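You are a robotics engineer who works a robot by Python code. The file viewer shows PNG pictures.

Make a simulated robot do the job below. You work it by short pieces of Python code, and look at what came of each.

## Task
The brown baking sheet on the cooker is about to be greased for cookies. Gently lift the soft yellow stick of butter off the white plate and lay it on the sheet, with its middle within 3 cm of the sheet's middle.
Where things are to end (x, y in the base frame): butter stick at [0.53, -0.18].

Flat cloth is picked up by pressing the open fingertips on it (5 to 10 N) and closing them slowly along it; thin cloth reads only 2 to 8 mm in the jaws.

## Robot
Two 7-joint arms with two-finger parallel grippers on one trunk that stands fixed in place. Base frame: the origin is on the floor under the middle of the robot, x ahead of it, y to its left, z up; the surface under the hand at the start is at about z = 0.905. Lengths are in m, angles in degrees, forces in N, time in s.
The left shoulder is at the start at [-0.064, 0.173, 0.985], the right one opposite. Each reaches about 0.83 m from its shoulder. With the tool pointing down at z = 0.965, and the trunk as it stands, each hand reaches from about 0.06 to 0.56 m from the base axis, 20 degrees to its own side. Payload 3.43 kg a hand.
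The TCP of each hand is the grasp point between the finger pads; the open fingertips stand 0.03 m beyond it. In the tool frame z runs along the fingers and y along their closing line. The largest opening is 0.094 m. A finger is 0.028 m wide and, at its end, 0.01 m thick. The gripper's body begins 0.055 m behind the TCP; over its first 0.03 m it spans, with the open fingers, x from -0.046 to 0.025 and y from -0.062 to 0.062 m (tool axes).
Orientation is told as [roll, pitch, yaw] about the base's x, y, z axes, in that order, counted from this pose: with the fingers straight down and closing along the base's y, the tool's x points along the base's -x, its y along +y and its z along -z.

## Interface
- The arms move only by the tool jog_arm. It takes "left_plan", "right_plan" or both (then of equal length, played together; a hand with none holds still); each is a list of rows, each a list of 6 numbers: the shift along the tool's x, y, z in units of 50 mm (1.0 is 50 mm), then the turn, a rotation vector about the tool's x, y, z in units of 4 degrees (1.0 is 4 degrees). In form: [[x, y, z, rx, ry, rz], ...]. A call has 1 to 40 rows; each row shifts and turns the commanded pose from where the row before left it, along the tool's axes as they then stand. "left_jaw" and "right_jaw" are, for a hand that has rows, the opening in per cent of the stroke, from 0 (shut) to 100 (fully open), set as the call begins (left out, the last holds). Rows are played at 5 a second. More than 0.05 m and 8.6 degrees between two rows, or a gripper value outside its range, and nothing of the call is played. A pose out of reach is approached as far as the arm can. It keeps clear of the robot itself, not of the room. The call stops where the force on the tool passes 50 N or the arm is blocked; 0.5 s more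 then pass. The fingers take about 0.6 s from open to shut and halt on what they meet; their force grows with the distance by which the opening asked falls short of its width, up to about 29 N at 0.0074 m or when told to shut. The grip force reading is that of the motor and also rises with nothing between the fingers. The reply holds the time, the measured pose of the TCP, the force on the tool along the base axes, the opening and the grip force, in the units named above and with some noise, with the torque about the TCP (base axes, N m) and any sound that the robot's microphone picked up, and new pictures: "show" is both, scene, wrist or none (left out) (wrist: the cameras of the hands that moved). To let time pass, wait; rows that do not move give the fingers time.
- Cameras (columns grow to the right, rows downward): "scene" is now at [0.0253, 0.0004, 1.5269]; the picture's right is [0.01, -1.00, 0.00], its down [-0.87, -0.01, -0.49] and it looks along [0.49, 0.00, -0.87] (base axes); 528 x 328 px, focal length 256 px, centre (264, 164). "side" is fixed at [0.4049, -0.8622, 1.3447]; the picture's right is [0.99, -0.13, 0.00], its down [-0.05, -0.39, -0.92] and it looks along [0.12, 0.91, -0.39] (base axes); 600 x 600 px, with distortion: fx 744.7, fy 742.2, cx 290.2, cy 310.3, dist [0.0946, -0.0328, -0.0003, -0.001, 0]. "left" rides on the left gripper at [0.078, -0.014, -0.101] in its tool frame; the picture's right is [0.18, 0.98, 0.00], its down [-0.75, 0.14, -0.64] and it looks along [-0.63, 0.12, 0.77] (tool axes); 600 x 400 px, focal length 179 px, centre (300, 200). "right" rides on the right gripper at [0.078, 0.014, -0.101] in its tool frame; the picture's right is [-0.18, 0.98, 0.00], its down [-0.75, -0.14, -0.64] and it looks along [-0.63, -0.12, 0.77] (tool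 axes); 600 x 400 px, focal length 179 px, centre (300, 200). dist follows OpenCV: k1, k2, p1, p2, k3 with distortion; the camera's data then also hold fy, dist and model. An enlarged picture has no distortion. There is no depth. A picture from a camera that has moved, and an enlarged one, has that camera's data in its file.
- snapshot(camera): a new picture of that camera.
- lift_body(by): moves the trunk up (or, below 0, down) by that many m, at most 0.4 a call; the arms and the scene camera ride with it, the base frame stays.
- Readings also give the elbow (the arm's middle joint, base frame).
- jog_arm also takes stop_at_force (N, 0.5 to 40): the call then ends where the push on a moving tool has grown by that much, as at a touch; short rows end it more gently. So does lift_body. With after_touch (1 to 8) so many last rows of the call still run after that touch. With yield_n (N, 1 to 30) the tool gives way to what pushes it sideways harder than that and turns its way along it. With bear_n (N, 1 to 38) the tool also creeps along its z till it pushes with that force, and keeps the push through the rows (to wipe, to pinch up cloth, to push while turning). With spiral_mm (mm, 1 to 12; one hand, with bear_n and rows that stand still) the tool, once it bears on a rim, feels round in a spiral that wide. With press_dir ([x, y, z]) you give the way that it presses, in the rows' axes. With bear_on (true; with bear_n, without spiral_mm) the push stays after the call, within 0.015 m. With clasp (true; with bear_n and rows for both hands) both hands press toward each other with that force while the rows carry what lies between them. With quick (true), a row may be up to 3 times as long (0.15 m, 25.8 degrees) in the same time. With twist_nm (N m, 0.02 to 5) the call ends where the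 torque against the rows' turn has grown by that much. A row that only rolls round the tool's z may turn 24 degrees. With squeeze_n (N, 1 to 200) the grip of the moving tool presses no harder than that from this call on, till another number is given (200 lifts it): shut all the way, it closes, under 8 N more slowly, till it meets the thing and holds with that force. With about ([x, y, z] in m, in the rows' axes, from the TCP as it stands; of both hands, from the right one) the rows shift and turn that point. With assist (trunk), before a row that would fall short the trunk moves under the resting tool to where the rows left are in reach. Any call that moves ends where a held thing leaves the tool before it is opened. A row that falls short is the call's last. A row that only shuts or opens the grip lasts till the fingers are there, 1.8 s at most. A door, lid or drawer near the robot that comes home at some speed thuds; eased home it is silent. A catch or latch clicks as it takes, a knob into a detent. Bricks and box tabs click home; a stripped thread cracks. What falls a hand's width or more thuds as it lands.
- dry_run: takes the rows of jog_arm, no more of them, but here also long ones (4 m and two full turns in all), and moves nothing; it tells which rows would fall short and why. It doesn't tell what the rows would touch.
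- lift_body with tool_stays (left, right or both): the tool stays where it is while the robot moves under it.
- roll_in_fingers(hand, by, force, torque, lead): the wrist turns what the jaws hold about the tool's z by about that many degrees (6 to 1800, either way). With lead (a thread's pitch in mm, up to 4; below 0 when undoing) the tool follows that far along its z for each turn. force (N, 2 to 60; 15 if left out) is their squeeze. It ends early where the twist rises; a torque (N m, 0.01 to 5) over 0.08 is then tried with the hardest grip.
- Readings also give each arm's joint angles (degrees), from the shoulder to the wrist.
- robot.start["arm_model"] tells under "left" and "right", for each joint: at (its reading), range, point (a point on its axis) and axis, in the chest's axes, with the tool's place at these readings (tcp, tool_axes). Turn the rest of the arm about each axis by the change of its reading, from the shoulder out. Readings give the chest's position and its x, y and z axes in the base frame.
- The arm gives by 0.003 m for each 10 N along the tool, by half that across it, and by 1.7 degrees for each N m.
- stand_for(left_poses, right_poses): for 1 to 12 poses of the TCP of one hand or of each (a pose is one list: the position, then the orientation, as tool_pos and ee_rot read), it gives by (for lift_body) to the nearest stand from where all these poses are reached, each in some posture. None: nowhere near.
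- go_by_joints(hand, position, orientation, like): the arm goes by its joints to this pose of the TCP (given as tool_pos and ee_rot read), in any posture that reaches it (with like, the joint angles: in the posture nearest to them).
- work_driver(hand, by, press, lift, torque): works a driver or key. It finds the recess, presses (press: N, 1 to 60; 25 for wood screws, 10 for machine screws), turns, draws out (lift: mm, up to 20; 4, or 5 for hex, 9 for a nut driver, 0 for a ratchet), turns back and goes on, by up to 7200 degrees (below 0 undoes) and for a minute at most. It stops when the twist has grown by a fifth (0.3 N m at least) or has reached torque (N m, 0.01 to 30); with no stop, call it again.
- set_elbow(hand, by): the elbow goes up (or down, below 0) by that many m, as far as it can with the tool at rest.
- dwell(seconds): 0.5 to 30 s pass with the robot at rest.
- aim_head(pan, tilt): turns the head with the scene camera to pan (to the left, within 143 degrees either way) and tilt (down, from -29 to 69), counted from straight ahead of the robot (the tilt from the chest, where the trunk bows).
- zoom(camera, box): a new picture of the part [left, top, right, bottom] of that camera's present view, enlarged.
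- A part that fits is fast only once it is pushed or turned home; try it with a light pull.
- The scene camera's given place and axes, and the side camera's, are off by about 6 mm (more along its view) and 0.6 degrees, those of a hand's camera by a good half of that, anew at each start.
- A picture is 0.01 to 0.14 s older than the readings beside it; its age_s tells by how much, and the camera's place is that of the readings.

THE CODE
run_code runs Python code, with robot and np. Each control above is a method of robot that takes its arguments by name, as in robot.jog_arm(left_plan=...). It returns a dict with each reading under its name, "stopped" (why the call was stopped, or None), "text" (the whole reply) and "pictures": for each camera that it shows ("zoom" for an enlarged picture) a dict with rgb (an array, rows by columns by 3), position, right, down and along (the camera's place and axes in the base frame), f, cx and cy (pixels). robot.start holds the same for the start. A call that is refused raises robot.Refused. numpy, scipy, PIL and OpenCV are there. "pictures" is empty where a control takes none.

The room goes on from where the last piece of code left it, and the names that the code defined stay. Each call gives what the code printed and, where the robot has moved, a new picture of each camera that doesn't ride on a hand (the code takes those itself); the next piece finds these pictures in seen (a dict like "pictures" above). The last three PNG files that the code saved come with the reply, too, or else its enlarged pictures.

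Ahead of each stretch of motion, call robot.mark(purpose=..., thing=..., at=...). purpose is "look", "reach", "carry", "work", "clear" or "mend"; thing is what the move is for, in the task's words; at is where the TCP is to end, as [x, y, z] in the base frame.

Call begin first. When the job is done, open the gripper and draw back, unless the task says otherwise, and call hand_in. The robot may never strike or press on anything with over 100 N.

Request:
begin()

```text
The code runs in /workdir/runs/start0.
time: 0.0
left_tool_pos: [0.3255, 0.1614, 1.1587]
left_ee_rot: [-0.1, 0.0, 0.1]
left_ft_force: [-0.1, 0.4, 0.6]
left_ft_torque: [0.01, 0.0, 0.03]
left_width: 0.0938
left_grasp_force: 0.0
left_joint angles: [-25.8, 7.6, 0.6, 71.7, -22.4, 100.6, 20.6]
left_elbow: [0.0533, 0.2469, 1.2774]
right_tool_pos: [0.3339, -0.1425, 1.1228]
right_ee_rot: [-0.1, -0.1, 0.0]
right_ft_force: [-0.4, 0.6, -0.1]
right_ft_torque: [-0.02, 0.02, 0.0]
right_width: 0.0942
right_grasp_force: 0.0
right_joint angles: [-20.1, 8.8, 7.2, 78.0, -23.0, 93.9, 24.1]
right_elbow: [0.0592, -0.2502, 1.2771]
trunk travel left (down, up): [-0.263, 0.073]
chest position: [-0.0933, -0.0001, 0.9887]
chest axes: [[0.9878, 0.0, -0.1559], [0.0, 1.0, 0.0], [0.1559, 0.0, 0.9878]]
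head pan, tilt: [0.3, 60.3]
at 0 s; pictures: scene, side
```

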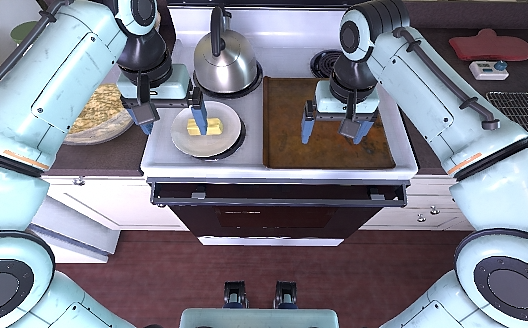

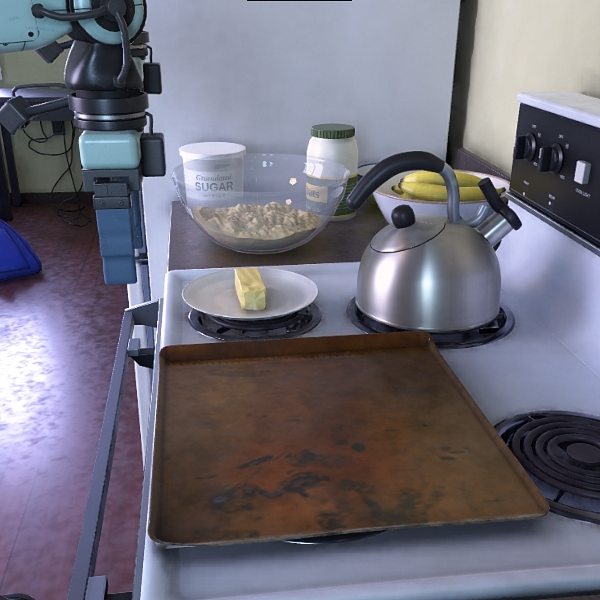

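```python
from PIL import Image
print(robot.start.keys())
for k,p in robot.start['pictures'].items():
    print(k,{a:b for a,b in p.items() if a!='rgb'})
print(robot.start['arm_model'])
z1=robot.zoom(camera='scene',box=[160,90,260,170])
z2=robot.zoom(camera='side',box=[190,240,310,340])
for z in (z1,z2):
    print(z['text']); print({a:b for a,b in z['pictures']['zoom'].items() if a!='rgb'}, z['pictures']['zoom']['rgb'].shape)
l=robot.snapshot(camera='left')
Image.fromarray(z1['pictures']['zoom']['rgb']).save('z1.png')
Image.fromarray(z2['pictures']['zoom']['rgb']).save('z2.png')
Image.fromarray(l['pictures']['left']['rgb']).save('l.png')
print({a:b for a,b in l['pictures']['left'].items() if a!='rgb'})
```

```text
dict_keys(['stopped', 'text', 'time', 'left_tool_pos', 'left_ee_rot', 'left_ft_force', 'left_ft_torque', 'left_width', 'left_grasp_force', 'left_joint angles', 'left_elbow', 'right_tool_pos', 'right_ee_rot', 'right_ft_force', 'right_ft_torque', 'right_width', 'right_grasp_force', 'right_joint angles', 'right_elbow', 'trunk travel left (down, up)', 'chest position', 'chest axes', 'head pan, tilt', 'pictures', 'arm_model'])
scene {'position': array([2.5300e-02, 4.0000e-04, 1.5269e+00]), 'right': array([ 0.006, -1.   ,  0.   ]), 'down': array([-0.8689, -0.0052, -0.495 ]), 'along': array([ 0.495 ,  0.0029, -0.8689]), 'f': 256.2, 'cx': 264.0, 'cy': 164.0, 'age_s': 0.108}
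right {'position': array([ 0.2573, -0.1279,  1.2221]), 'right': array([1.848e-01, 9.828e-01, 1.000e-04]), 'down': array([ 0.7539, -0.142 ,  0.6415]), 'along': array([ 0.6305, -0.1184, -0.7671]), 'f': 179.2, 'cx': 300.0, 'cy': 200.0, 'age_s': 0.105}
left {'position': array([0.2472, 0.1459, 1.2593]), 'right': array([-0.1836,  0.983 ,  0.0018]), 'down': array([0.7538, 0.1396, 0.6421]), 'along': array([ 0.6309,  0.1192, -0.7666]), 'f': 179.2, 'cx': 300.0, 'cy': 200.0, 'age_s': 0.095}
side {'position': array([ 0.4049, -0.8622,  1.3447]), 'right': array([ 0.9915, -0.1302,  0.    ]), 'down': array([-0.0511, -0.3888, -0.9199]), 'along': array([ 0.1198,  0.9121, -0.3921]), 'f': 744.7, 'cx': 290.2, 'cy': 310.3, 'fy': 742.2, 'dist': array([ 0.0946, -0.0328, -0.0003, -0.001 ,  0.    ]), 'model': 'radial', 'age_s': 0.094}
{'left': {'at': [-25.76, 7.6, 0.64, 71.66, -22.36, 100.58, 20.61], 'range': [[-129.0, 129.0], [-84.0, 118.0], [-147.0, 147.0], [2.0, 147.0], [-164.0, 164.0], [-115.0, 115.0], [-172.0, 172.0]], 'point': [[0.03, 0.1192, -0.1485], [0.03, 0.1734, 0.0], [0.0415, 0.2011, 0.092], [0.0999, 0.2493, 0.3075], [0.1778, 0.2311, 0.3702], [0.3559, 0.1611, 0.4359], [0.3668, 0.1611, 0.3668]], 'axis': [[0.0, 0.3429, 0.9394], [0.4345, 0.8461, -0.3088], [-0.1191, -0.2859, -0.9508], [0.4445, 0.841, -0.3086], [-0.8802, 0.346, -0.3248], [0.3478, 0.936, 0.0548], [-0.1558, 0.0, 0.9878]], 'slides': [False, False, False, False, False, False, False], 'tcp': [0.3879, 0.1611, 0.2334], 'tool_axes': [[-0.9878, 0.0, -0.1558], [0.0, 1.0, 0.0], [0.1558, 0.0, -0.9878]]}, 'right': {'at': [-20.09, 8.76, 7.15, 78.03, -23.01, 93.91, 24.12], 'range': [[-129.0, 129.0], [-84.0, 118.0], [-147.0, 147.0], [2.0, 147.0], [-164.0, 164.0], [-115.0, 115.0], [-172.0, 172.0]], 'point': [[0.03, -0.1192, -0.1485], [0.03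, -0.1734, 0.0], [0.0438, -0.2015, 0.0915], [0.1073, -0.2499, 0.3056], [0.1904, -0.2246, 0.3583], [0.3703, -0.1422, 0.4007], [0.3812, -0.1421, 0.3316]], 'axis': [[0.0, 0.3429, -0.9394], [-0.3435, 0.8822, 0.322], [0.1431, -0.2897, 0.9464], [-0.4564, 0.8291, 0.3229], [0.8888, 0.4076, 0.2095], [-0.4036, 0.9127, -0.0637], [0.1561, 0.0001, -0.9878]], 'slides': [False, False, False, False, False, False, False], 'tcp': [0.4023, -0.1421, 0.1982], 'tool_axes': [[-0.9878, 0.0, -0.1561], [0.0, 1.0, 0.0001], [0.1561, 0.0001, -0.9878]]}}
4.10 times; it has an f, cx and cy of its own
{'position': array([2.5300e-02, 4.0000e-04, 1.5269e+00]), 'right': array([ 0.006, -1.   ,  0.   ]), 'down': array([-0.8689, -0.0052, -0.495 ]), 'along': array([ 0.495 ,  0.0029, -0.8689]), 'f': 1050.4, 'cx': 485.4, 'cy': 303.4, 'age_s': 0.108} (328, 528, 3)
5.01 times; it has an f, cx and cy of its own
{'position': array([ 0.4049, -0.8622,  1.3447]), 'right': array([ 0.9915, -0.1302,  0.    ]), 'down': array([-0.0511, -0.3888, -0.9199]), 'along': array([ 0.1198,  0.9121, -0.3921]), 'f': 3728.9, 'cx': 500.7, 'cy': 401.7, 'age_s': 0.094} (600, 600, 3)
{'position': array([0.2472, 0.1459, 1.2593]), 'right': array([-0.1836,  0.983 ,  0.0018]), 'down': array([0.7538, 0.1396, 0.6421]), 'along': array([ 0.6309,  0.1192, -0.7666]), 'f': 179.2, 'cx': 300.0, 'cy': 200.0, 'age_s': 0.095}
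at 0 s; pictures: z1.png, z2.png, l.png
```

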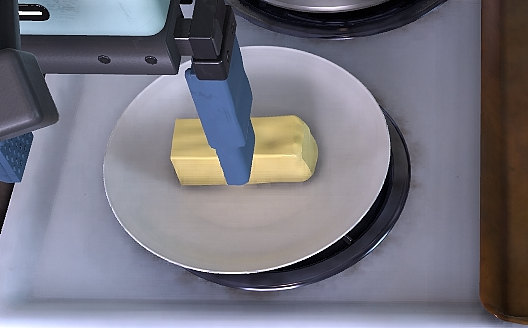

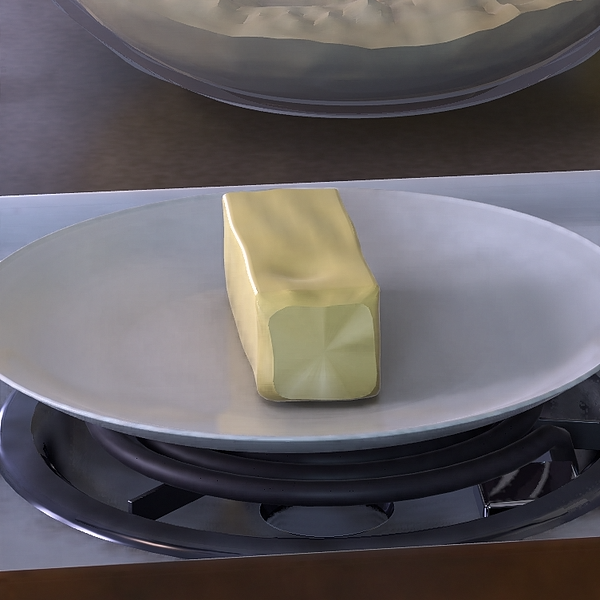

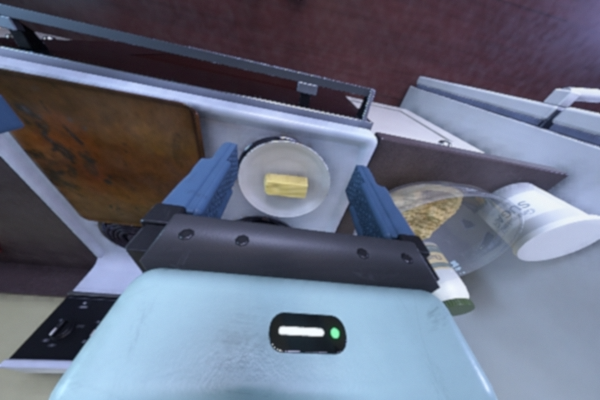

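```python
z3=robot.zoom(camera='left',box=[236,150,336,217])
z4=robot.zoom(camera='scene',box=[160,100,248,155])
r=robot.snapshot(camera='right')
Image.fromarray(z3['pictures']['zoom']['rgb']).resize((1200,800),Image.LANCZOS).save('z3.png')
Image.fromarray(z4['pictures']['zoom']['rgb']).resize((1056,656),Image.LANCZOS).save('z4.png')
Image.fromarray(r['pictures']['right']['rgb']).resize((1200,800),Image.LANCZOS).save('r.png')
print(z3['pictures']['zoom']['rgb'].shape,z4['pictures']['zoom']['rgb'].shape)
```

```text
(400, 600, 3) (328, 528, 3)
at 0 s; pictures: z3.png, z4.png, r.png
```

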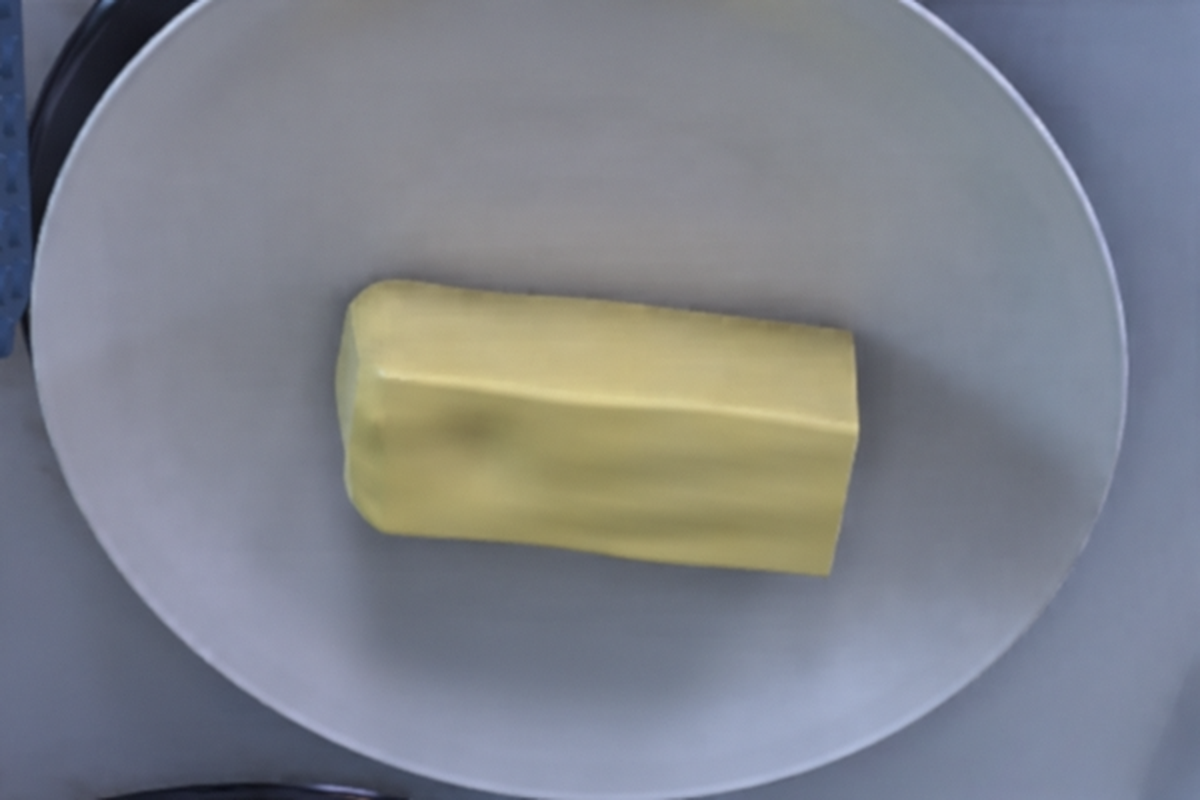

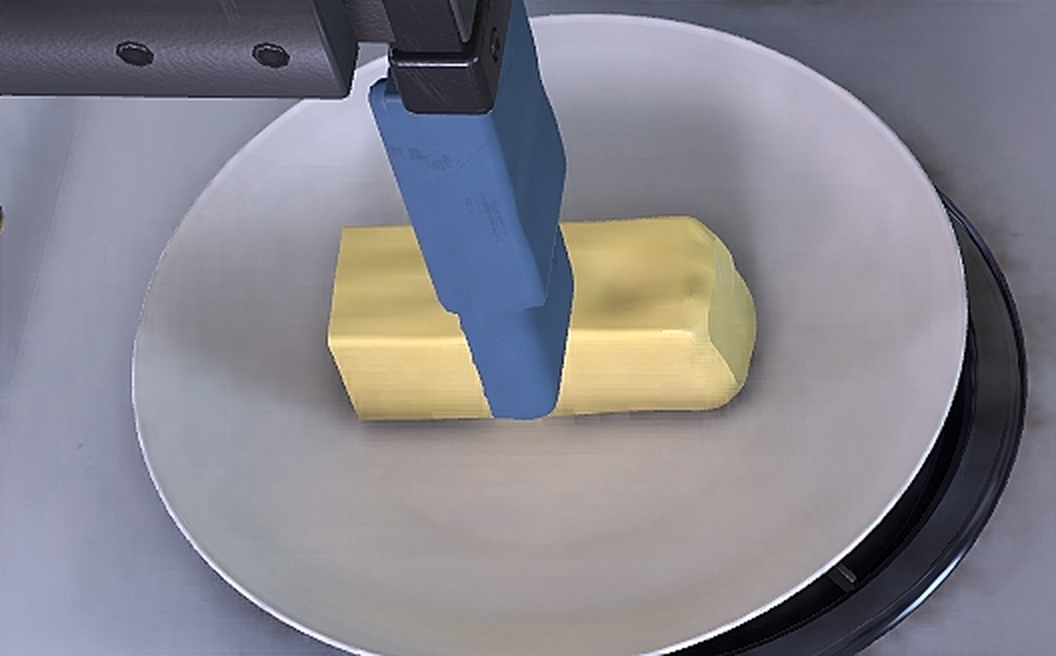

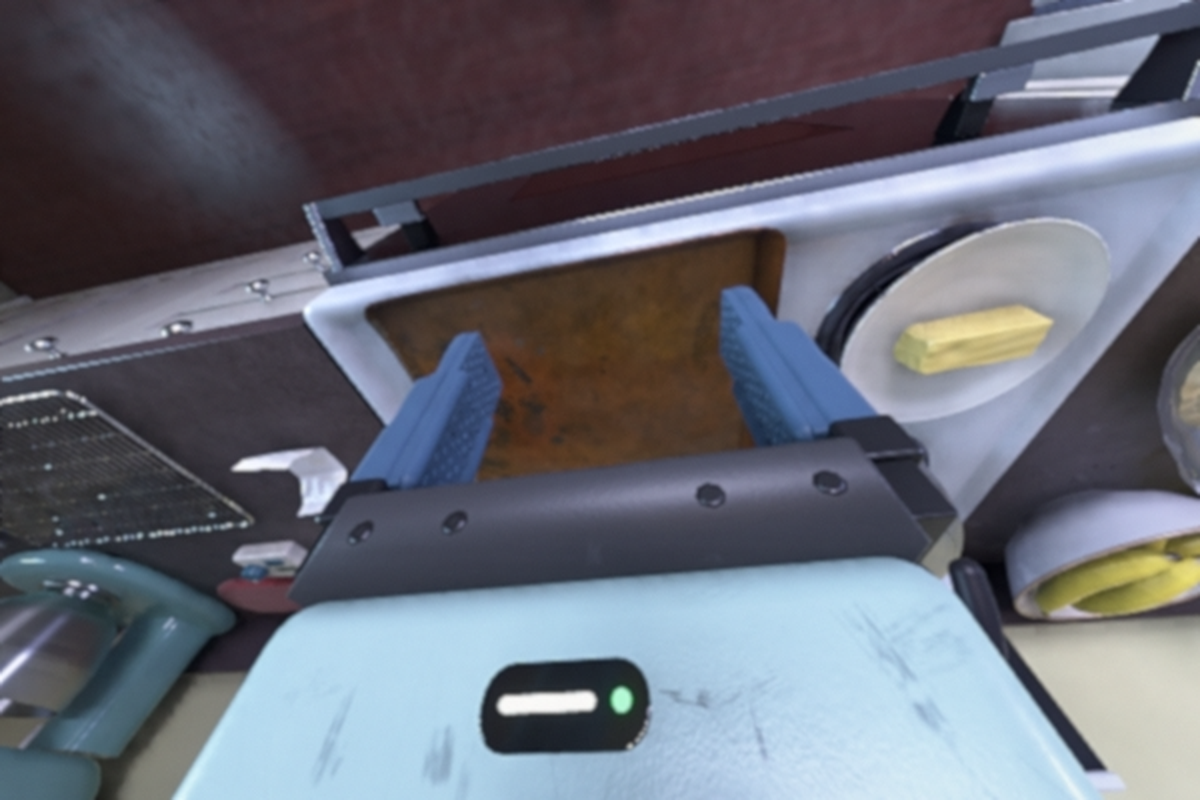

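```python
import cv2
def ray(p,u,v):
    if 'dist' in p:
        K=np.array([[p['f'],0,p['cx']],[0,p['fy'],p['cy']],[0,0,1]])
        x,y=cv2.undistortPoints(np.array([[[u,v]]],float),K,np.array(p['dist']))[0,0]
    else:
        x=(u-p['cx'])/p['f'];y=(v-p['cy'])/p['f']
    d=p['along']+x*p['right']+y*p['down']
    return np.array(p['position']),d/np.linalg.norm(d)
def tri(rs):
    A=np.zeros((3,3));b=np.zeros(3)
    for o,d in rs:
        M=np.eye(3)-np.outer(d,d);A+=M;b+=M@o
    X=np.linalg.solve(A,b)
    return X,[round(float(np.linalg.norm(np.cross(X-o,d))),4) for o,d in rs]
def onz(r,z):
    o,d=r;return o+d*(z-o[2])/d[2]
def proj(p,X):
    d=np.array(X)-p['position'];z=d@p['along']
    return np.array([p['cx']+p['f']*(d@p['right'])/z,p['cy']+p['f']*(d@p['down'])/z])
np.set_printoptions(precision=4,suppress=True)
P2,P3,P4=[z['pictures']['zoom'] for z in (z2,z3,z4)]
pts={'A':((830,575),(343,228),(337,188)),'B':((858,430),(328,342),(223,194)),'C':((852,331),(359,419),(226,287)),
'D':((382,375),(692,333),(258,294)),'E':((383,532),(695,217),(378,287)),'F':((385,281),(718,409),(259,397))}
for k,(a,b,c) in pts.items():
    rs=[ray(P3,a[0]/2,a[1]/2),ray(P4,b[0]/2,b[1]/2),ray(P2,*c)]
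    print(k,*tri(rs), tri([rs[0],rs[2]])[0], tri([rs[1],rs[2]])[0])
S=robot.start['pictures']['scene'];D=robot.start['pictures']['side']
z5=robot.zoom(camera='scene',box=[240,60,420,180])
z6=robot.zoom(camera='side',box=[130,130,570,570])
z7=robot.zoom(camera='scene',box=[150,0,310,105])
Image.fromarray(z5['pictures']['zoom']['rgb']).resize((1056,656),Image.LANCZOS).save('z5.png')
Image.fromarray(z6['pictures']['zoom']['rgb']).resize((1200,1200),Image.LANCZOS).save('z6.png')
Image.fromarray(z7['pictures']['zoom']['rgb']).resize((1056,656),Image.LANCZOS).save('z7.png')
```

```text
A [0.4932 0.2103 0.9572] [0.0075, 0.0071, 0.0021] [0.4924 0.204  0.9576] [0.4964 0.2184 0.9551]
B [0.4586 0.2081 0.9582] [0.0071, 0.0071, 0.0017] [0.458  0.2018 0.9587] [0.4614 0.2163 0.9557]
C [0.4584 0.2082 0.9279] [0.0076, 0.0075, 0.0019] [0.4577 0.2017 0.9284] [0.4616 0.2168 0.925 ]
D [0.4627 0.1253 0.9577] [0.0064, 0.0061, 0.0023] [0.4625 0.1201 0.9576] [0.4658 0.132  0.955 ]
E [0.4975 0.1279 0.957 ] [0.0065, 0.0063, 0.0021] [0.497  0.1226 0.957 ] [0.5007 0.1347 0.9545]
F [0.4625 0.1226 0.9279] [0.0069, 0.0072, 0.0021] [0.4622 0.1166 0.9279] [0.4657 0.1304 0.9242]
at 0 s; pictures: z5.png, z6.png, z7.png
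```

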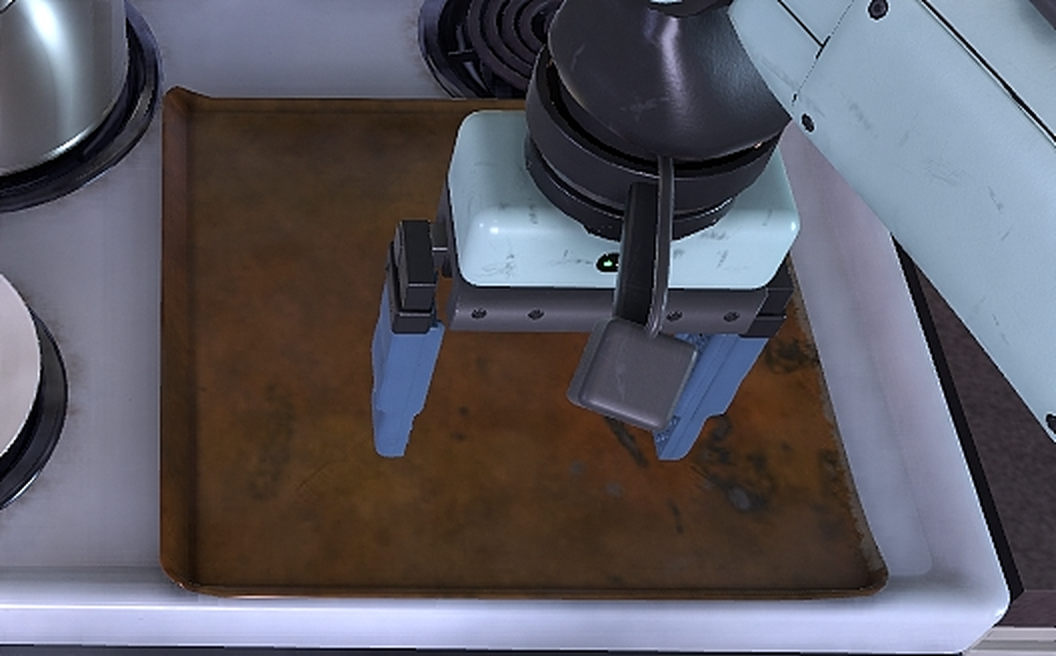

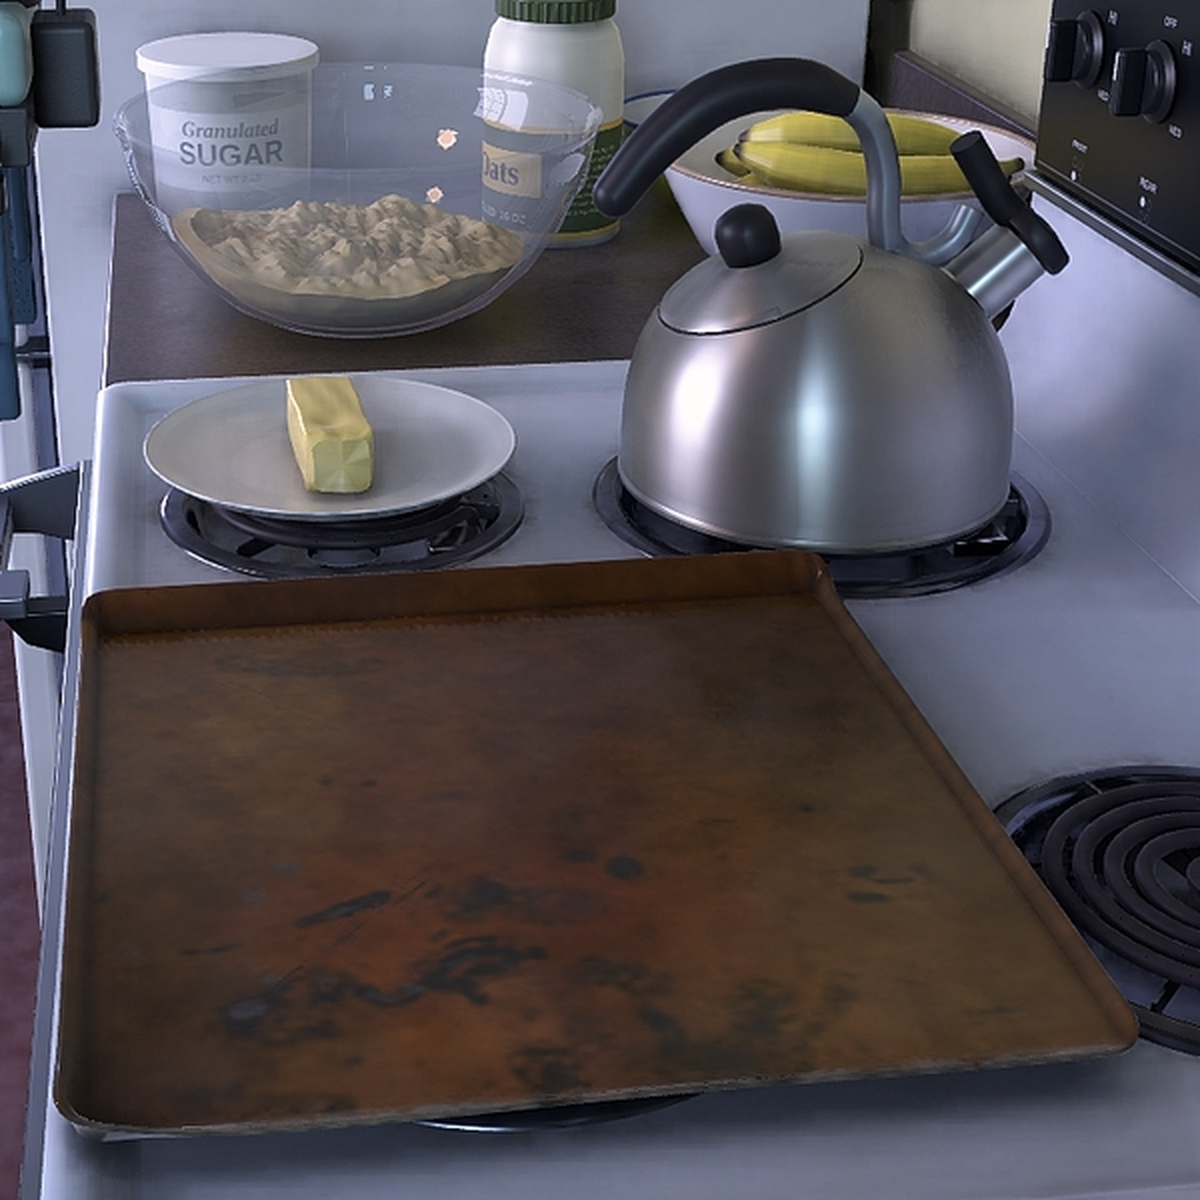

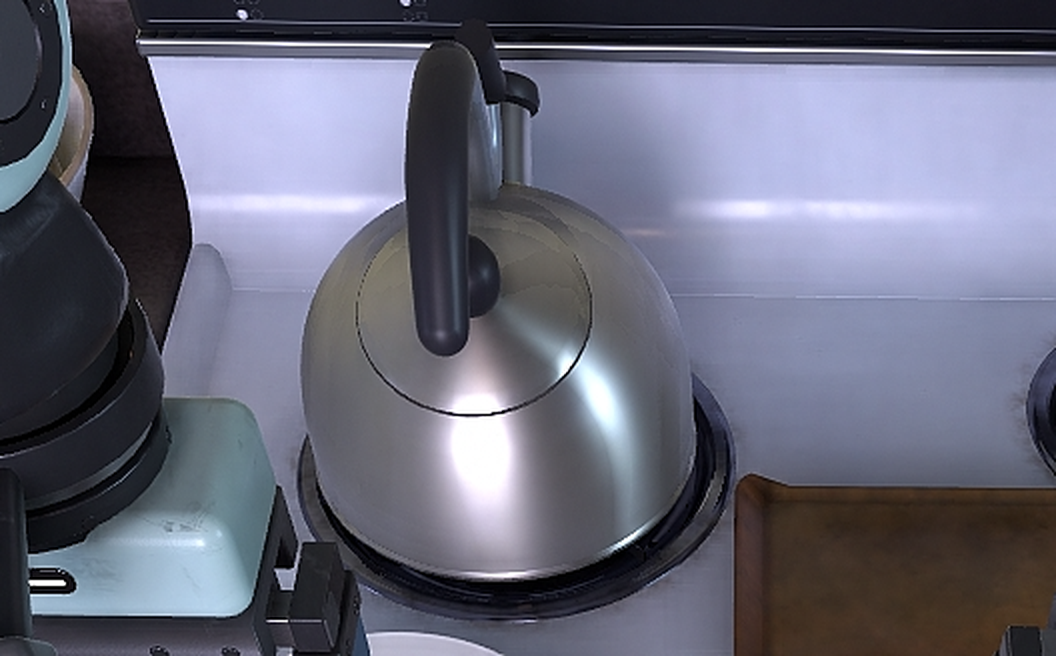

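```python
P5,P6,P7=[z['pictures']['zoom'] for z in (z5,z6,z7)]
PR=r['pictures']['right'];PL=l['pictures']['left']
def h(p,a): return ray(p,a[0]/2,a[1]/2)
print('handle tip',tri([h(P7,(442,335)),h(P6,(612,198))]))
print('handle top',tri([h(P7,(437,120)),h(P6,(780,80))]))
print('knob',tri([h(P7,(465,275)),h(P6,(747,235))]))
print('sheet far left',tri([h(P5,(172,90)),h(P6,(818,555))]))
print('sheet near left',tri([h(P5,(168,580)),h(P6,(88,598)),h(PR,(780,232))]))
print('sheet near right',tri([h(P5,(882,590)),h(P6,(66,1118)),h(PR,(366,312))]))
print('spot',tri([h(P5,(740,497)),h(P6,(245,1010))]))
print('spot',tri([h(P5,(614,489)),h(P6,(254,898))]))
print('spot',tri([h(P5,(576,467)),h(P6,(287,870))]))
print('spot',tri([h(P5,(464,411)),h(P6,(369,783))]))
print('far right',onz(h(P6,(1135,1045)),0.935))
print('A right cam', onz(h(PR,(1053,322)),0.957), 'B',onz(h(PR,(1032,307)),0.957),'E',onz(h(PR,(923,375)),0.957))
# plate rim
for a in [(144,450),(516,440),(330,520),(330,377)]:
    print('plate',onz(h(P6,a),0.94))
for a in [(132,370),(968,290),(580,15)]:
    print('plate s',onz(h(P4,a),0.94))
for yaw in (90,-90):
  for hand in ('left','right'):
    try:
        s=robot.stand_for(**{hand+'_poses':[[0.478,0.163,0.962,0,0,yaw],[0.478,0.163,1.04,0,0,yaw],[0.53,-0.18,0.96,0,0,yaw],[0.53,-0.18,1.04,0,0,yaw]]})
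        print(hand,yaw,s['text'])
    except Exception as e: print(e)
```

```text
handle tip (array([0.6242, 0.1325, 1.075 ]), [0.0003, 0.0003])
handle top (array([0.706 , 0.135 , 1.1271]), [0.0063, 0.0063])
knob (array([0.6961, 0.1325, 1.0529]), [0.0003, 0.0003])
sheet far left (array([0.7024, 0.0016, 0.9298]), [0.0009, 0.0009])
sheet near left (array([ 0.3573, -0.0023,  0.9306]), [0.0044, 0.0026, 0.0049])
sheet near right (array([ 0.3586, -0.3533,  0.9265]), [0.0052, 0.0019, 0.0052])
spot (array([ 0.4154, -0.2937,  0.9159]), [0.0021, 0.0021])
spot (array([ 0.4208, -0.2292,  0.916 ]), [0.0013, 0.0013])
spot (array([ 0.4342, -0.2116,  0.9156]), [0.0016, 0.0016])
spot (array([ 0.47  , -0.1561,  0.9167]), [0.0009, 0.0009])
far right [ 0.6887 -0.3747  0.935 ]
A right cam [0.462  0.2098 0.957 ] B [0.4441 0.1854 0.957 ] E [0.5004 0.1259 0.957 ]
plate [0.3806 0.1572 0.94  ]
plate [0.5791 0.1457 0.94  ]
plate [0.4712 0.0525 0.94  ]
plate [0.488  0.2582 0.94  ]
plate s [0.4661 0.2682 0.94  ]
plate s [0.4913 0.07   0.94  ]
plate s [0.5799 0.1741 0.94  ]
left 90 by: None
right 90 by: None
left -90 by: None
right -90 by: None
at 0 s; pictures: scene, side
```

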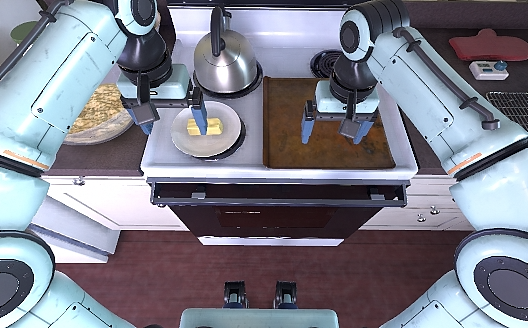

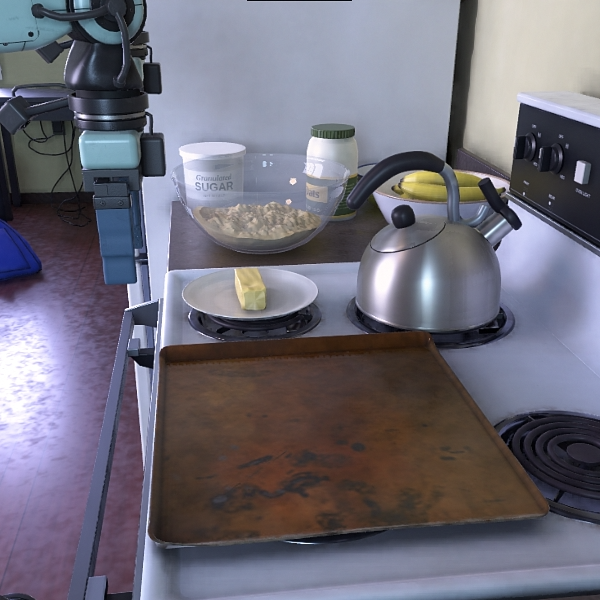

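```python
from scipy.spatial.transform import Rotation as Rot
R0=np.diag([-1.,1,-1])
def RofE(e): return Rot.from_euler('xyz',e,degrees=True).as_matrix()@R0
def EofR(R): return Rot.from_matrix(R@R0.T).as_euler('xyz',degrees=True)
def sf(hand,poses):
    s=robot.stand_for(**{hand+'_poses':[[float(x) for x in p] for p in poses]})
    return s['text']
import time
t=time.time()
for hand in ('left','right'):
  for yaw in (90,-90):
    print(hand,yaw,'pick',sf(hand,[[0.478,0.163,0.962,0,0,yaw]]))
  for yaw in (90,0,-90,180):
    print(hand,yaw,'place',sf(hand,[[0.53,-0.18,0.952,0,0,yaw]]))
print(time.time()-t)
```

```text
left 90 pick by: 0.0
left -90 pick by: 0.0
left 90 place by: None
left 0 place by: None
left -90 place by: None
left 180 place by: None
right 90 pick by: None
right -90 pick by: None
right 90 place by: None
right 0 place by: None
right -90 place by: None
right 180 place by: None
1.4240891933441162
at 0 s; pictures: scene, side
```

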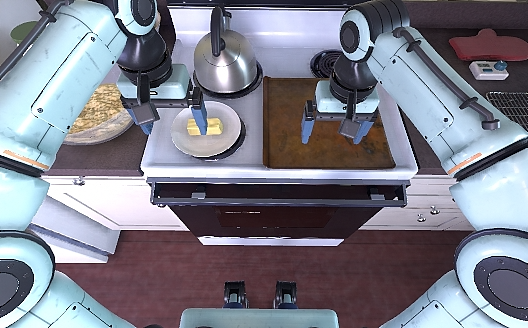

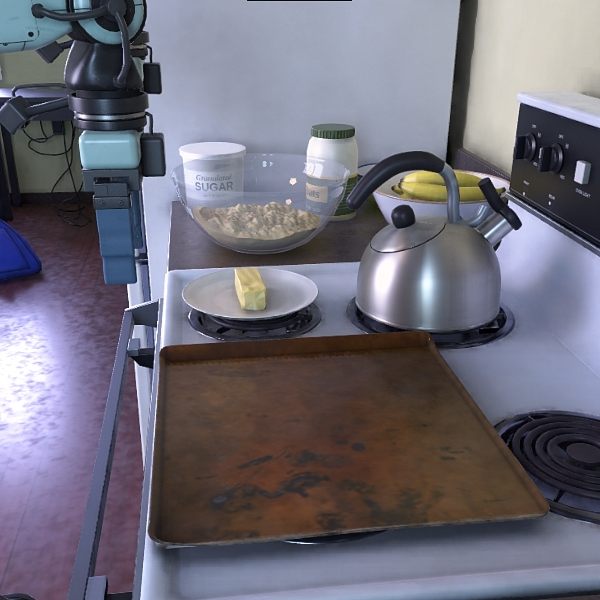

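```python
from scipy.spatial.transform import Slerp
def Rlean(az,th,camtop=True):
    a=np.radians(az);t=np.radians(th)
    hdir=np.array([np.cos(a),np.sin(a),0]);up=np.array([0,0,1.])
    z=np.sin(t)*hdir-np.cos(t)*up
    x=np.cos(t)*hdir+np.sin(t)*up
    if not camtop: x=-x
    return np.column_stack([x,np.cross(z,x),z])
def rows_of(p0,Ra,poses):
    rows=[];p=np.array(p0);R=Ra
    for q,Q in poses:
        rows.append([float(v) for v in np.r_[R.T@(q-p)/0.05,np.degrees(Rot.from_matrix(R.T@Q).as_rotvec())/4]])
        p,R=q,Q
    return rows
def ease(s): return s*s*(3-2*s)
def bez(cps,s):
    c=[np.array(x,float) for x in cps]
    while len(c)>1: c=[(1-s)*a+s*b for a,b in zip(c[:-1],c[1:])]
    return c[0]
def seg(cps,Ra,Rb,n,e=ease):
    sl=Slerp([0,1],Rot.from_matrix([Ra,Rb]))
    return [(bez(cps,e(i/n)),sl(e(i/n)).as_matrix()) for i in range(1,n+1)]
p0=np.array(robot.start['right_tool_pos']);Ra=RofE(robot.start['right_ee_rot'])
for camtop in (True,False):
  for th in (30,35,40):
    Rg=Rlean(93,th,camtop);Rp=Rlean(55,th,camtop)
    g=np.array([0.479,0.154,0.963]);pre=g-0.07*Rg[:,2]
    pl=np.array([0.525,-0.187,0.951])
    poses=[(pre,Rg),(g,Rg),(g+[0,-0.005,0.05],Rg),(pl+[0,0,0.05],Rp),(pl,Rp),(pl-0.1*Rp[:,2]+[0,0,0.03],Rp)]
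    d=robot.dry_run(right_plan=rows_of(p0,Ra,poses))
    print(camtop,th,EofR(Rg),d['text'])
print(d.keys())
```

```text
True 30 [  0.  30. -87.] every row is in reach
True 35 [  0.  35. -87.] every row is in reach
True 40 [  0.  40. -87.] every row is in reach
False 30 [  0. -30.  93.] right hand would fall short: row 3 (row 3: the arm is stretched; short by 0.007 m and 0.0 degrees; another posture of the arm reaches the last pose; with assist the robot looks for a place from which the rows are in reach)
False 35 [  0. -35.  93.] every row is in reach
False 40 [ -0. -40.  93.] every row is in reach
dict_keys(['stopped', 'text', 'every row is in reach', 'pictures'])
at 0 s; pictures: scene, side
```

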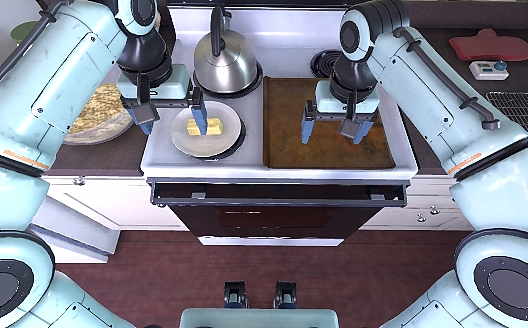

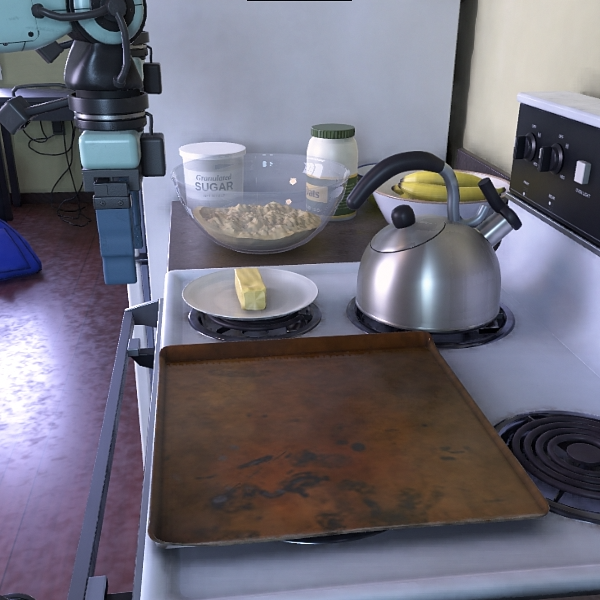

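```python
Rg=Rlean(93,35);g=np.array([0.479,0.154,0.964]);pre=g-0.06*Rg[:,2]
poses=seg([p0,[0.45,0.02,1.10],pre],Ra,Rg,18)
rows=rows_of(p0,Ra,poses)
a=np.array(rows);print(np.linalg.norm(a[:,:3],axis=1).max()*0.05,np.linalg.norm(a[:,3:],axis=1).max()*4)
d=robot.dry_run(right_plan=rows);print(d['text'])
if d['text'].startswith('every'):
    robot.mark(purpose='reach',thing='butter stick',at=[float(x) for x in g])
    res=robot.jog_arm(right_plan=rows,right_jaw=64,show='wrist')
    print(res['text']); print(pre)
    W1=res['pictures']['right']
    Image.fromarray(W1['rgb']).resize((1200,800),Image.LANCZOS).save('w.png')
```

```text
0.027339127196564863 7.677694348667489
every row is in reach
time: 4.1
left_tool_pos: [0.3255, 0.1613, 1.1587]
left_ee_rot: [-0.1, 0.0, 0.1]
left_ft_force: [0.6, 0.1, -0.3]
left_ft_torque: [0.04, 0.0, 0.0]
left_width: 0.0938
left_grasp_force: 0.2
left_joint angles: [-25.8, 7.6, 0.6, 71.7, -22.4, 100.6, 20.6]
left_elbow: [0.0533, 0.2469, 1.2774]
right_tool_pos: [0.481, 0.1201, 1.0123]
right_ee_rot: [0.1, 35.1, -86.9]
right_ft_force: [-0.2, -0.3, -0.4]
right_ft_torque: [-0.02, 0.0, 0.04]
right_width: 0.0597
right_grasp_force: 0.0
right_joint angles: [-25.3, 53.2, 4.8, 36.6, 7.0, 78.1, 110.1]
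right_elbow: [0.2181, -0.1133, 1.1391]
right joints allow a turn about the tool's z of: [70.0, -290.0]
trunk travel left (down, up): [-0.263, 0.073]
chest position: [-0.0933, -0.0002, 0.9887]
chest axes: [[0.9878, 0.0, -0.1559], [0.0, 1.0, 0.0001], [0.1559, -0.0001, 0.9878]]
head pan, tilt: [0.3, 60.3]
[0.4808 0.1196 1.0131]
at 4 s; pictures: scene, side, w.png
```

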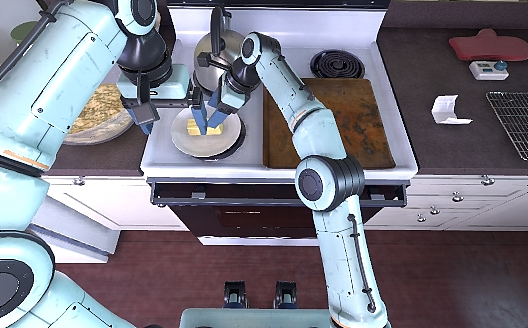

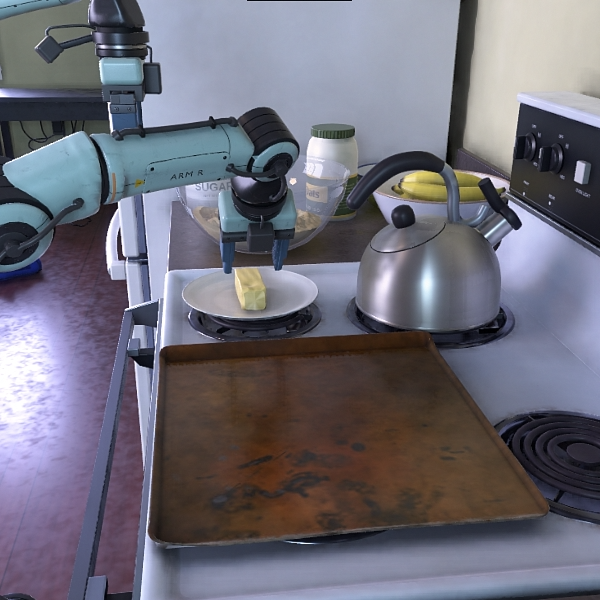

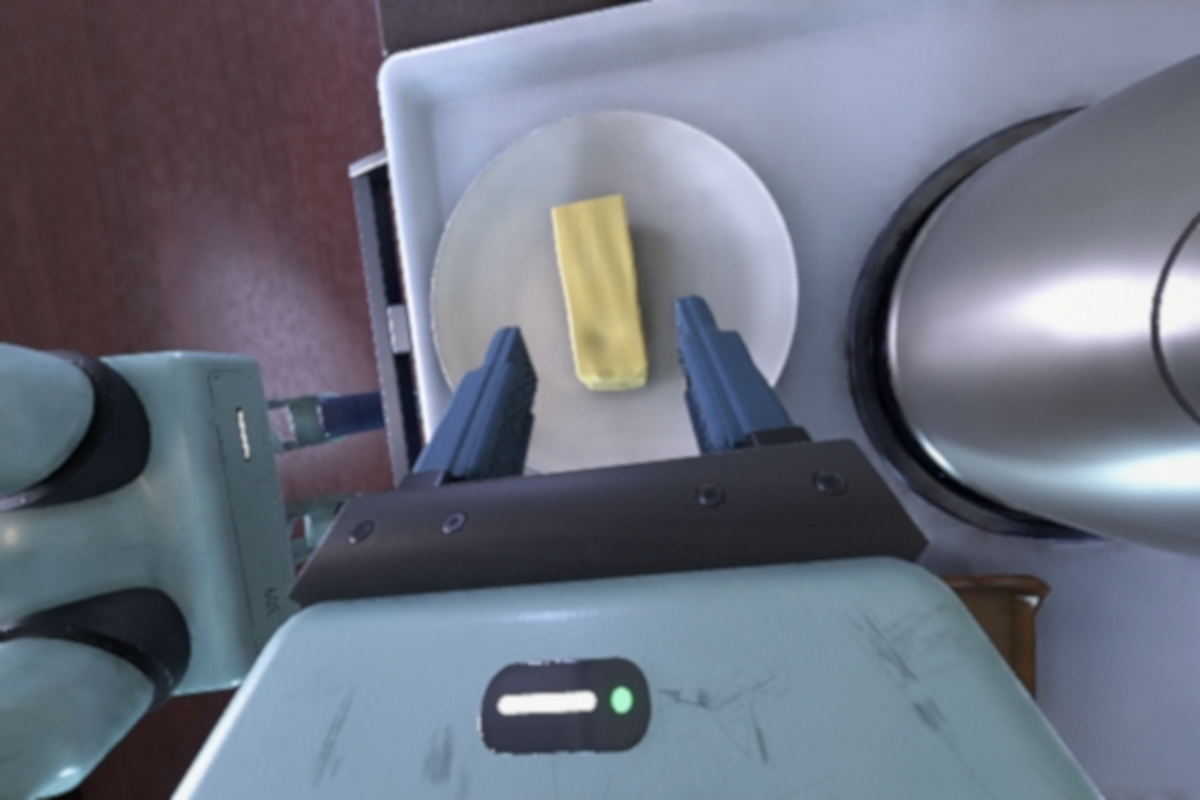

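```python
za=robot.zoom(camera='right',box=[210,85,390,205])
zb=robot.zoom(camera='side',box=[200,215,310,325])
zc=robot.zoom(camera='left',box=[200,135,350,235])
Pa,Pb,Pc=[z['pictures']['zoom'] for z in (za,zb,zc)]
pm=np.array(res['right_tool_pos']);Rm=RofE(res['right_ee_rot']);w=res['right_width']
def show(P,name,marks):
    im=cv2.resize(np.ascontiguousarray(P['rgb']),None,fx=2,fy=2,interpolation=cv2.INTER_CUBIC)
    for X in marks:
        u=proj(P,X)*2;cv2.circle(im,(int(round(u[0])),int(round(u[1]))),3,(255,0,0),-1)
    Image.fromarray(im).save(name)
marks=[pm+Rm@np.array([x,s*w/2,0.03]) for x in (-0.014,0,0.014) for s in (-1,1)]
show(Pa,'a.png',marks);show(Pb,'b.png',marks);show(Pc,'c.png',marks)
```

```text
at 4 s; pictures: a.png, b.png, c.png
```

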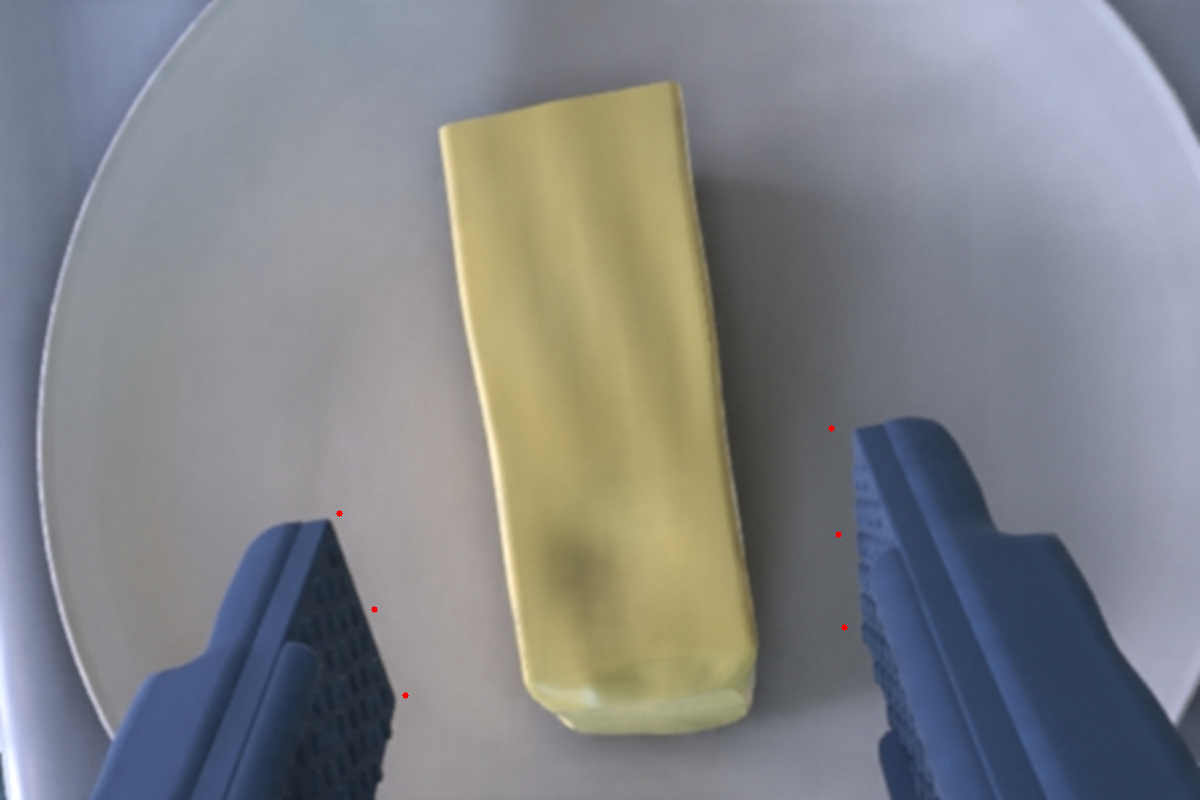

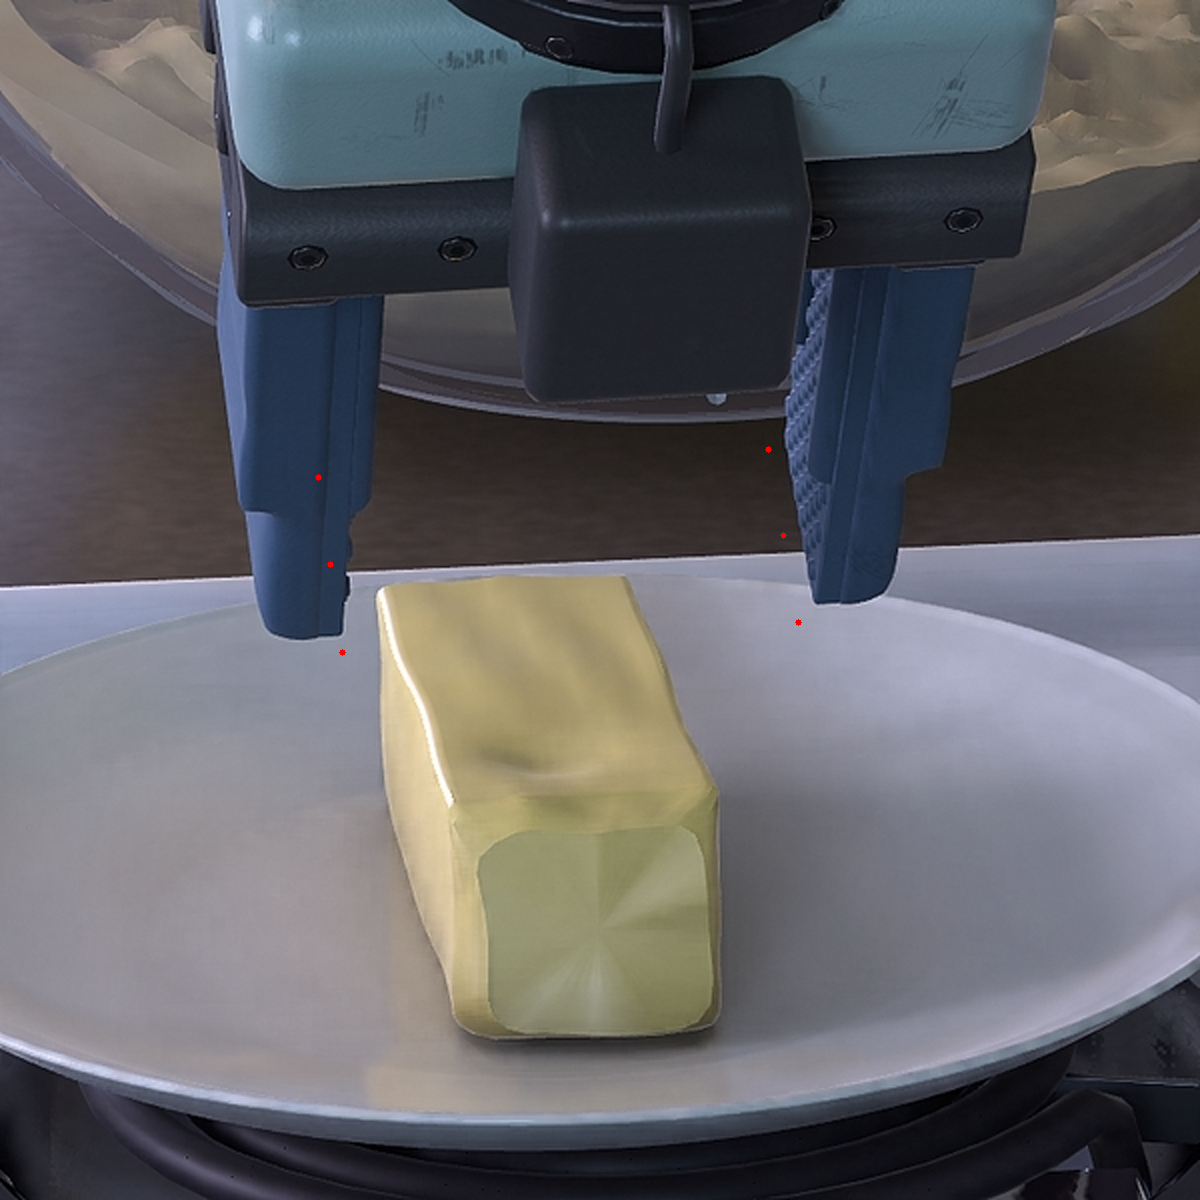

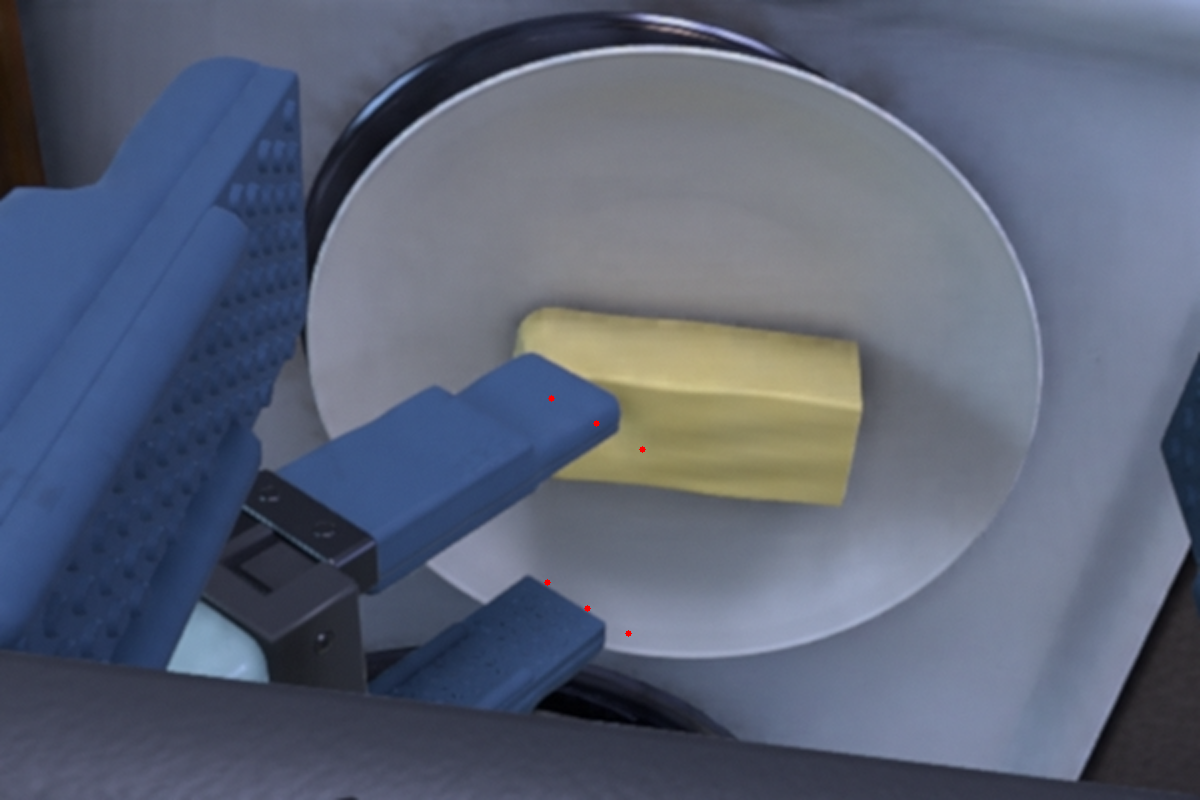

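```python
oa=np.array([5,5]);ob=np.array([8,-18]);oc=np.array([-21,-11])
o3=oc*P3['f']/Pc['f']
Q={'A':((679,82),(626,576),(830,575)),'B':((441,129),(378,590),(858,430)),'D':((527,682),(455,805),(382,375)),'E':((755,645),(715,790),(383,532))}
XX={}
for k,(a,b,c) in Q.items():
    rs=[h(Pa,np.array(a)-oa),h(Pb,np.array(b)-ob),h(P3,np.array(c)-o3)]
    XX[k]=tri(rs)[0]
    print(k,*tri(rs),tri(rs[:2])[0])
print('C',tri([h(Pb,np.array((385,795))-ob),h(P3,np.array((852,331))-o3)]))
print('F',tri([h(Pb,np.array((457,1025))-ob),h(P3,np.array((385,281))-o3)]))
zt=0.955
for a,b in [((441,129),(681,84)),((458,280),(703,240)),((482,400),(720,362)),((503,540),(740,500)),((524,675),(757,640))]:
    A_=onz(h(Pa,np.array(a)-oa),zt);B_=onz(h(Pa,np.array(b)-oa),zt);print((A_+B_)/2,np.linalg.norm(A_-B_))
print('end',onz(h(Pa,np.array((650,700))-oa),0.953))
```

```text
A [0.4943 0.2107 0.9543] [0.0006, 0.0003, 0.0006] [0.4945 0.211  0.9544]
B [0.4591 0.2082 0.9555] [0.0007, 0.0005, 0.0005] [0.4589 0.2092 0.9547]
D [0.4635 0.1251 0.955 ] [0.0004, 0.0004, 0.0001] [0.4636 0.1251 0.955 ]
E [0.4986 0.1277 0.9543] [0.0003, 0.0002, 0.0003] [0.4986 0.1274 0.9544]
C (array([0.4592, 0.2081, 0.9243]), [0.0002, 0.0002])
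F (array([0.4635, 0.1219, 0.9252]), [0.0003, 0.0003])
[0.477  0.2097 0.955 ] 0.036420033170224915
[0.4776 0.1874 0.955 ] 0.03742910721154631
[0.479  0.1693 0.955 ] 0.03659027982398294
[0.4801 0.1483 0.955 ] 0.03679597281288505
[0.481  0.1272 0.955 ] 0.03640066076751201
end [0.4819 0.1205 0.953 ]
at 4 s; pictures: none, as the robot has not moved
```

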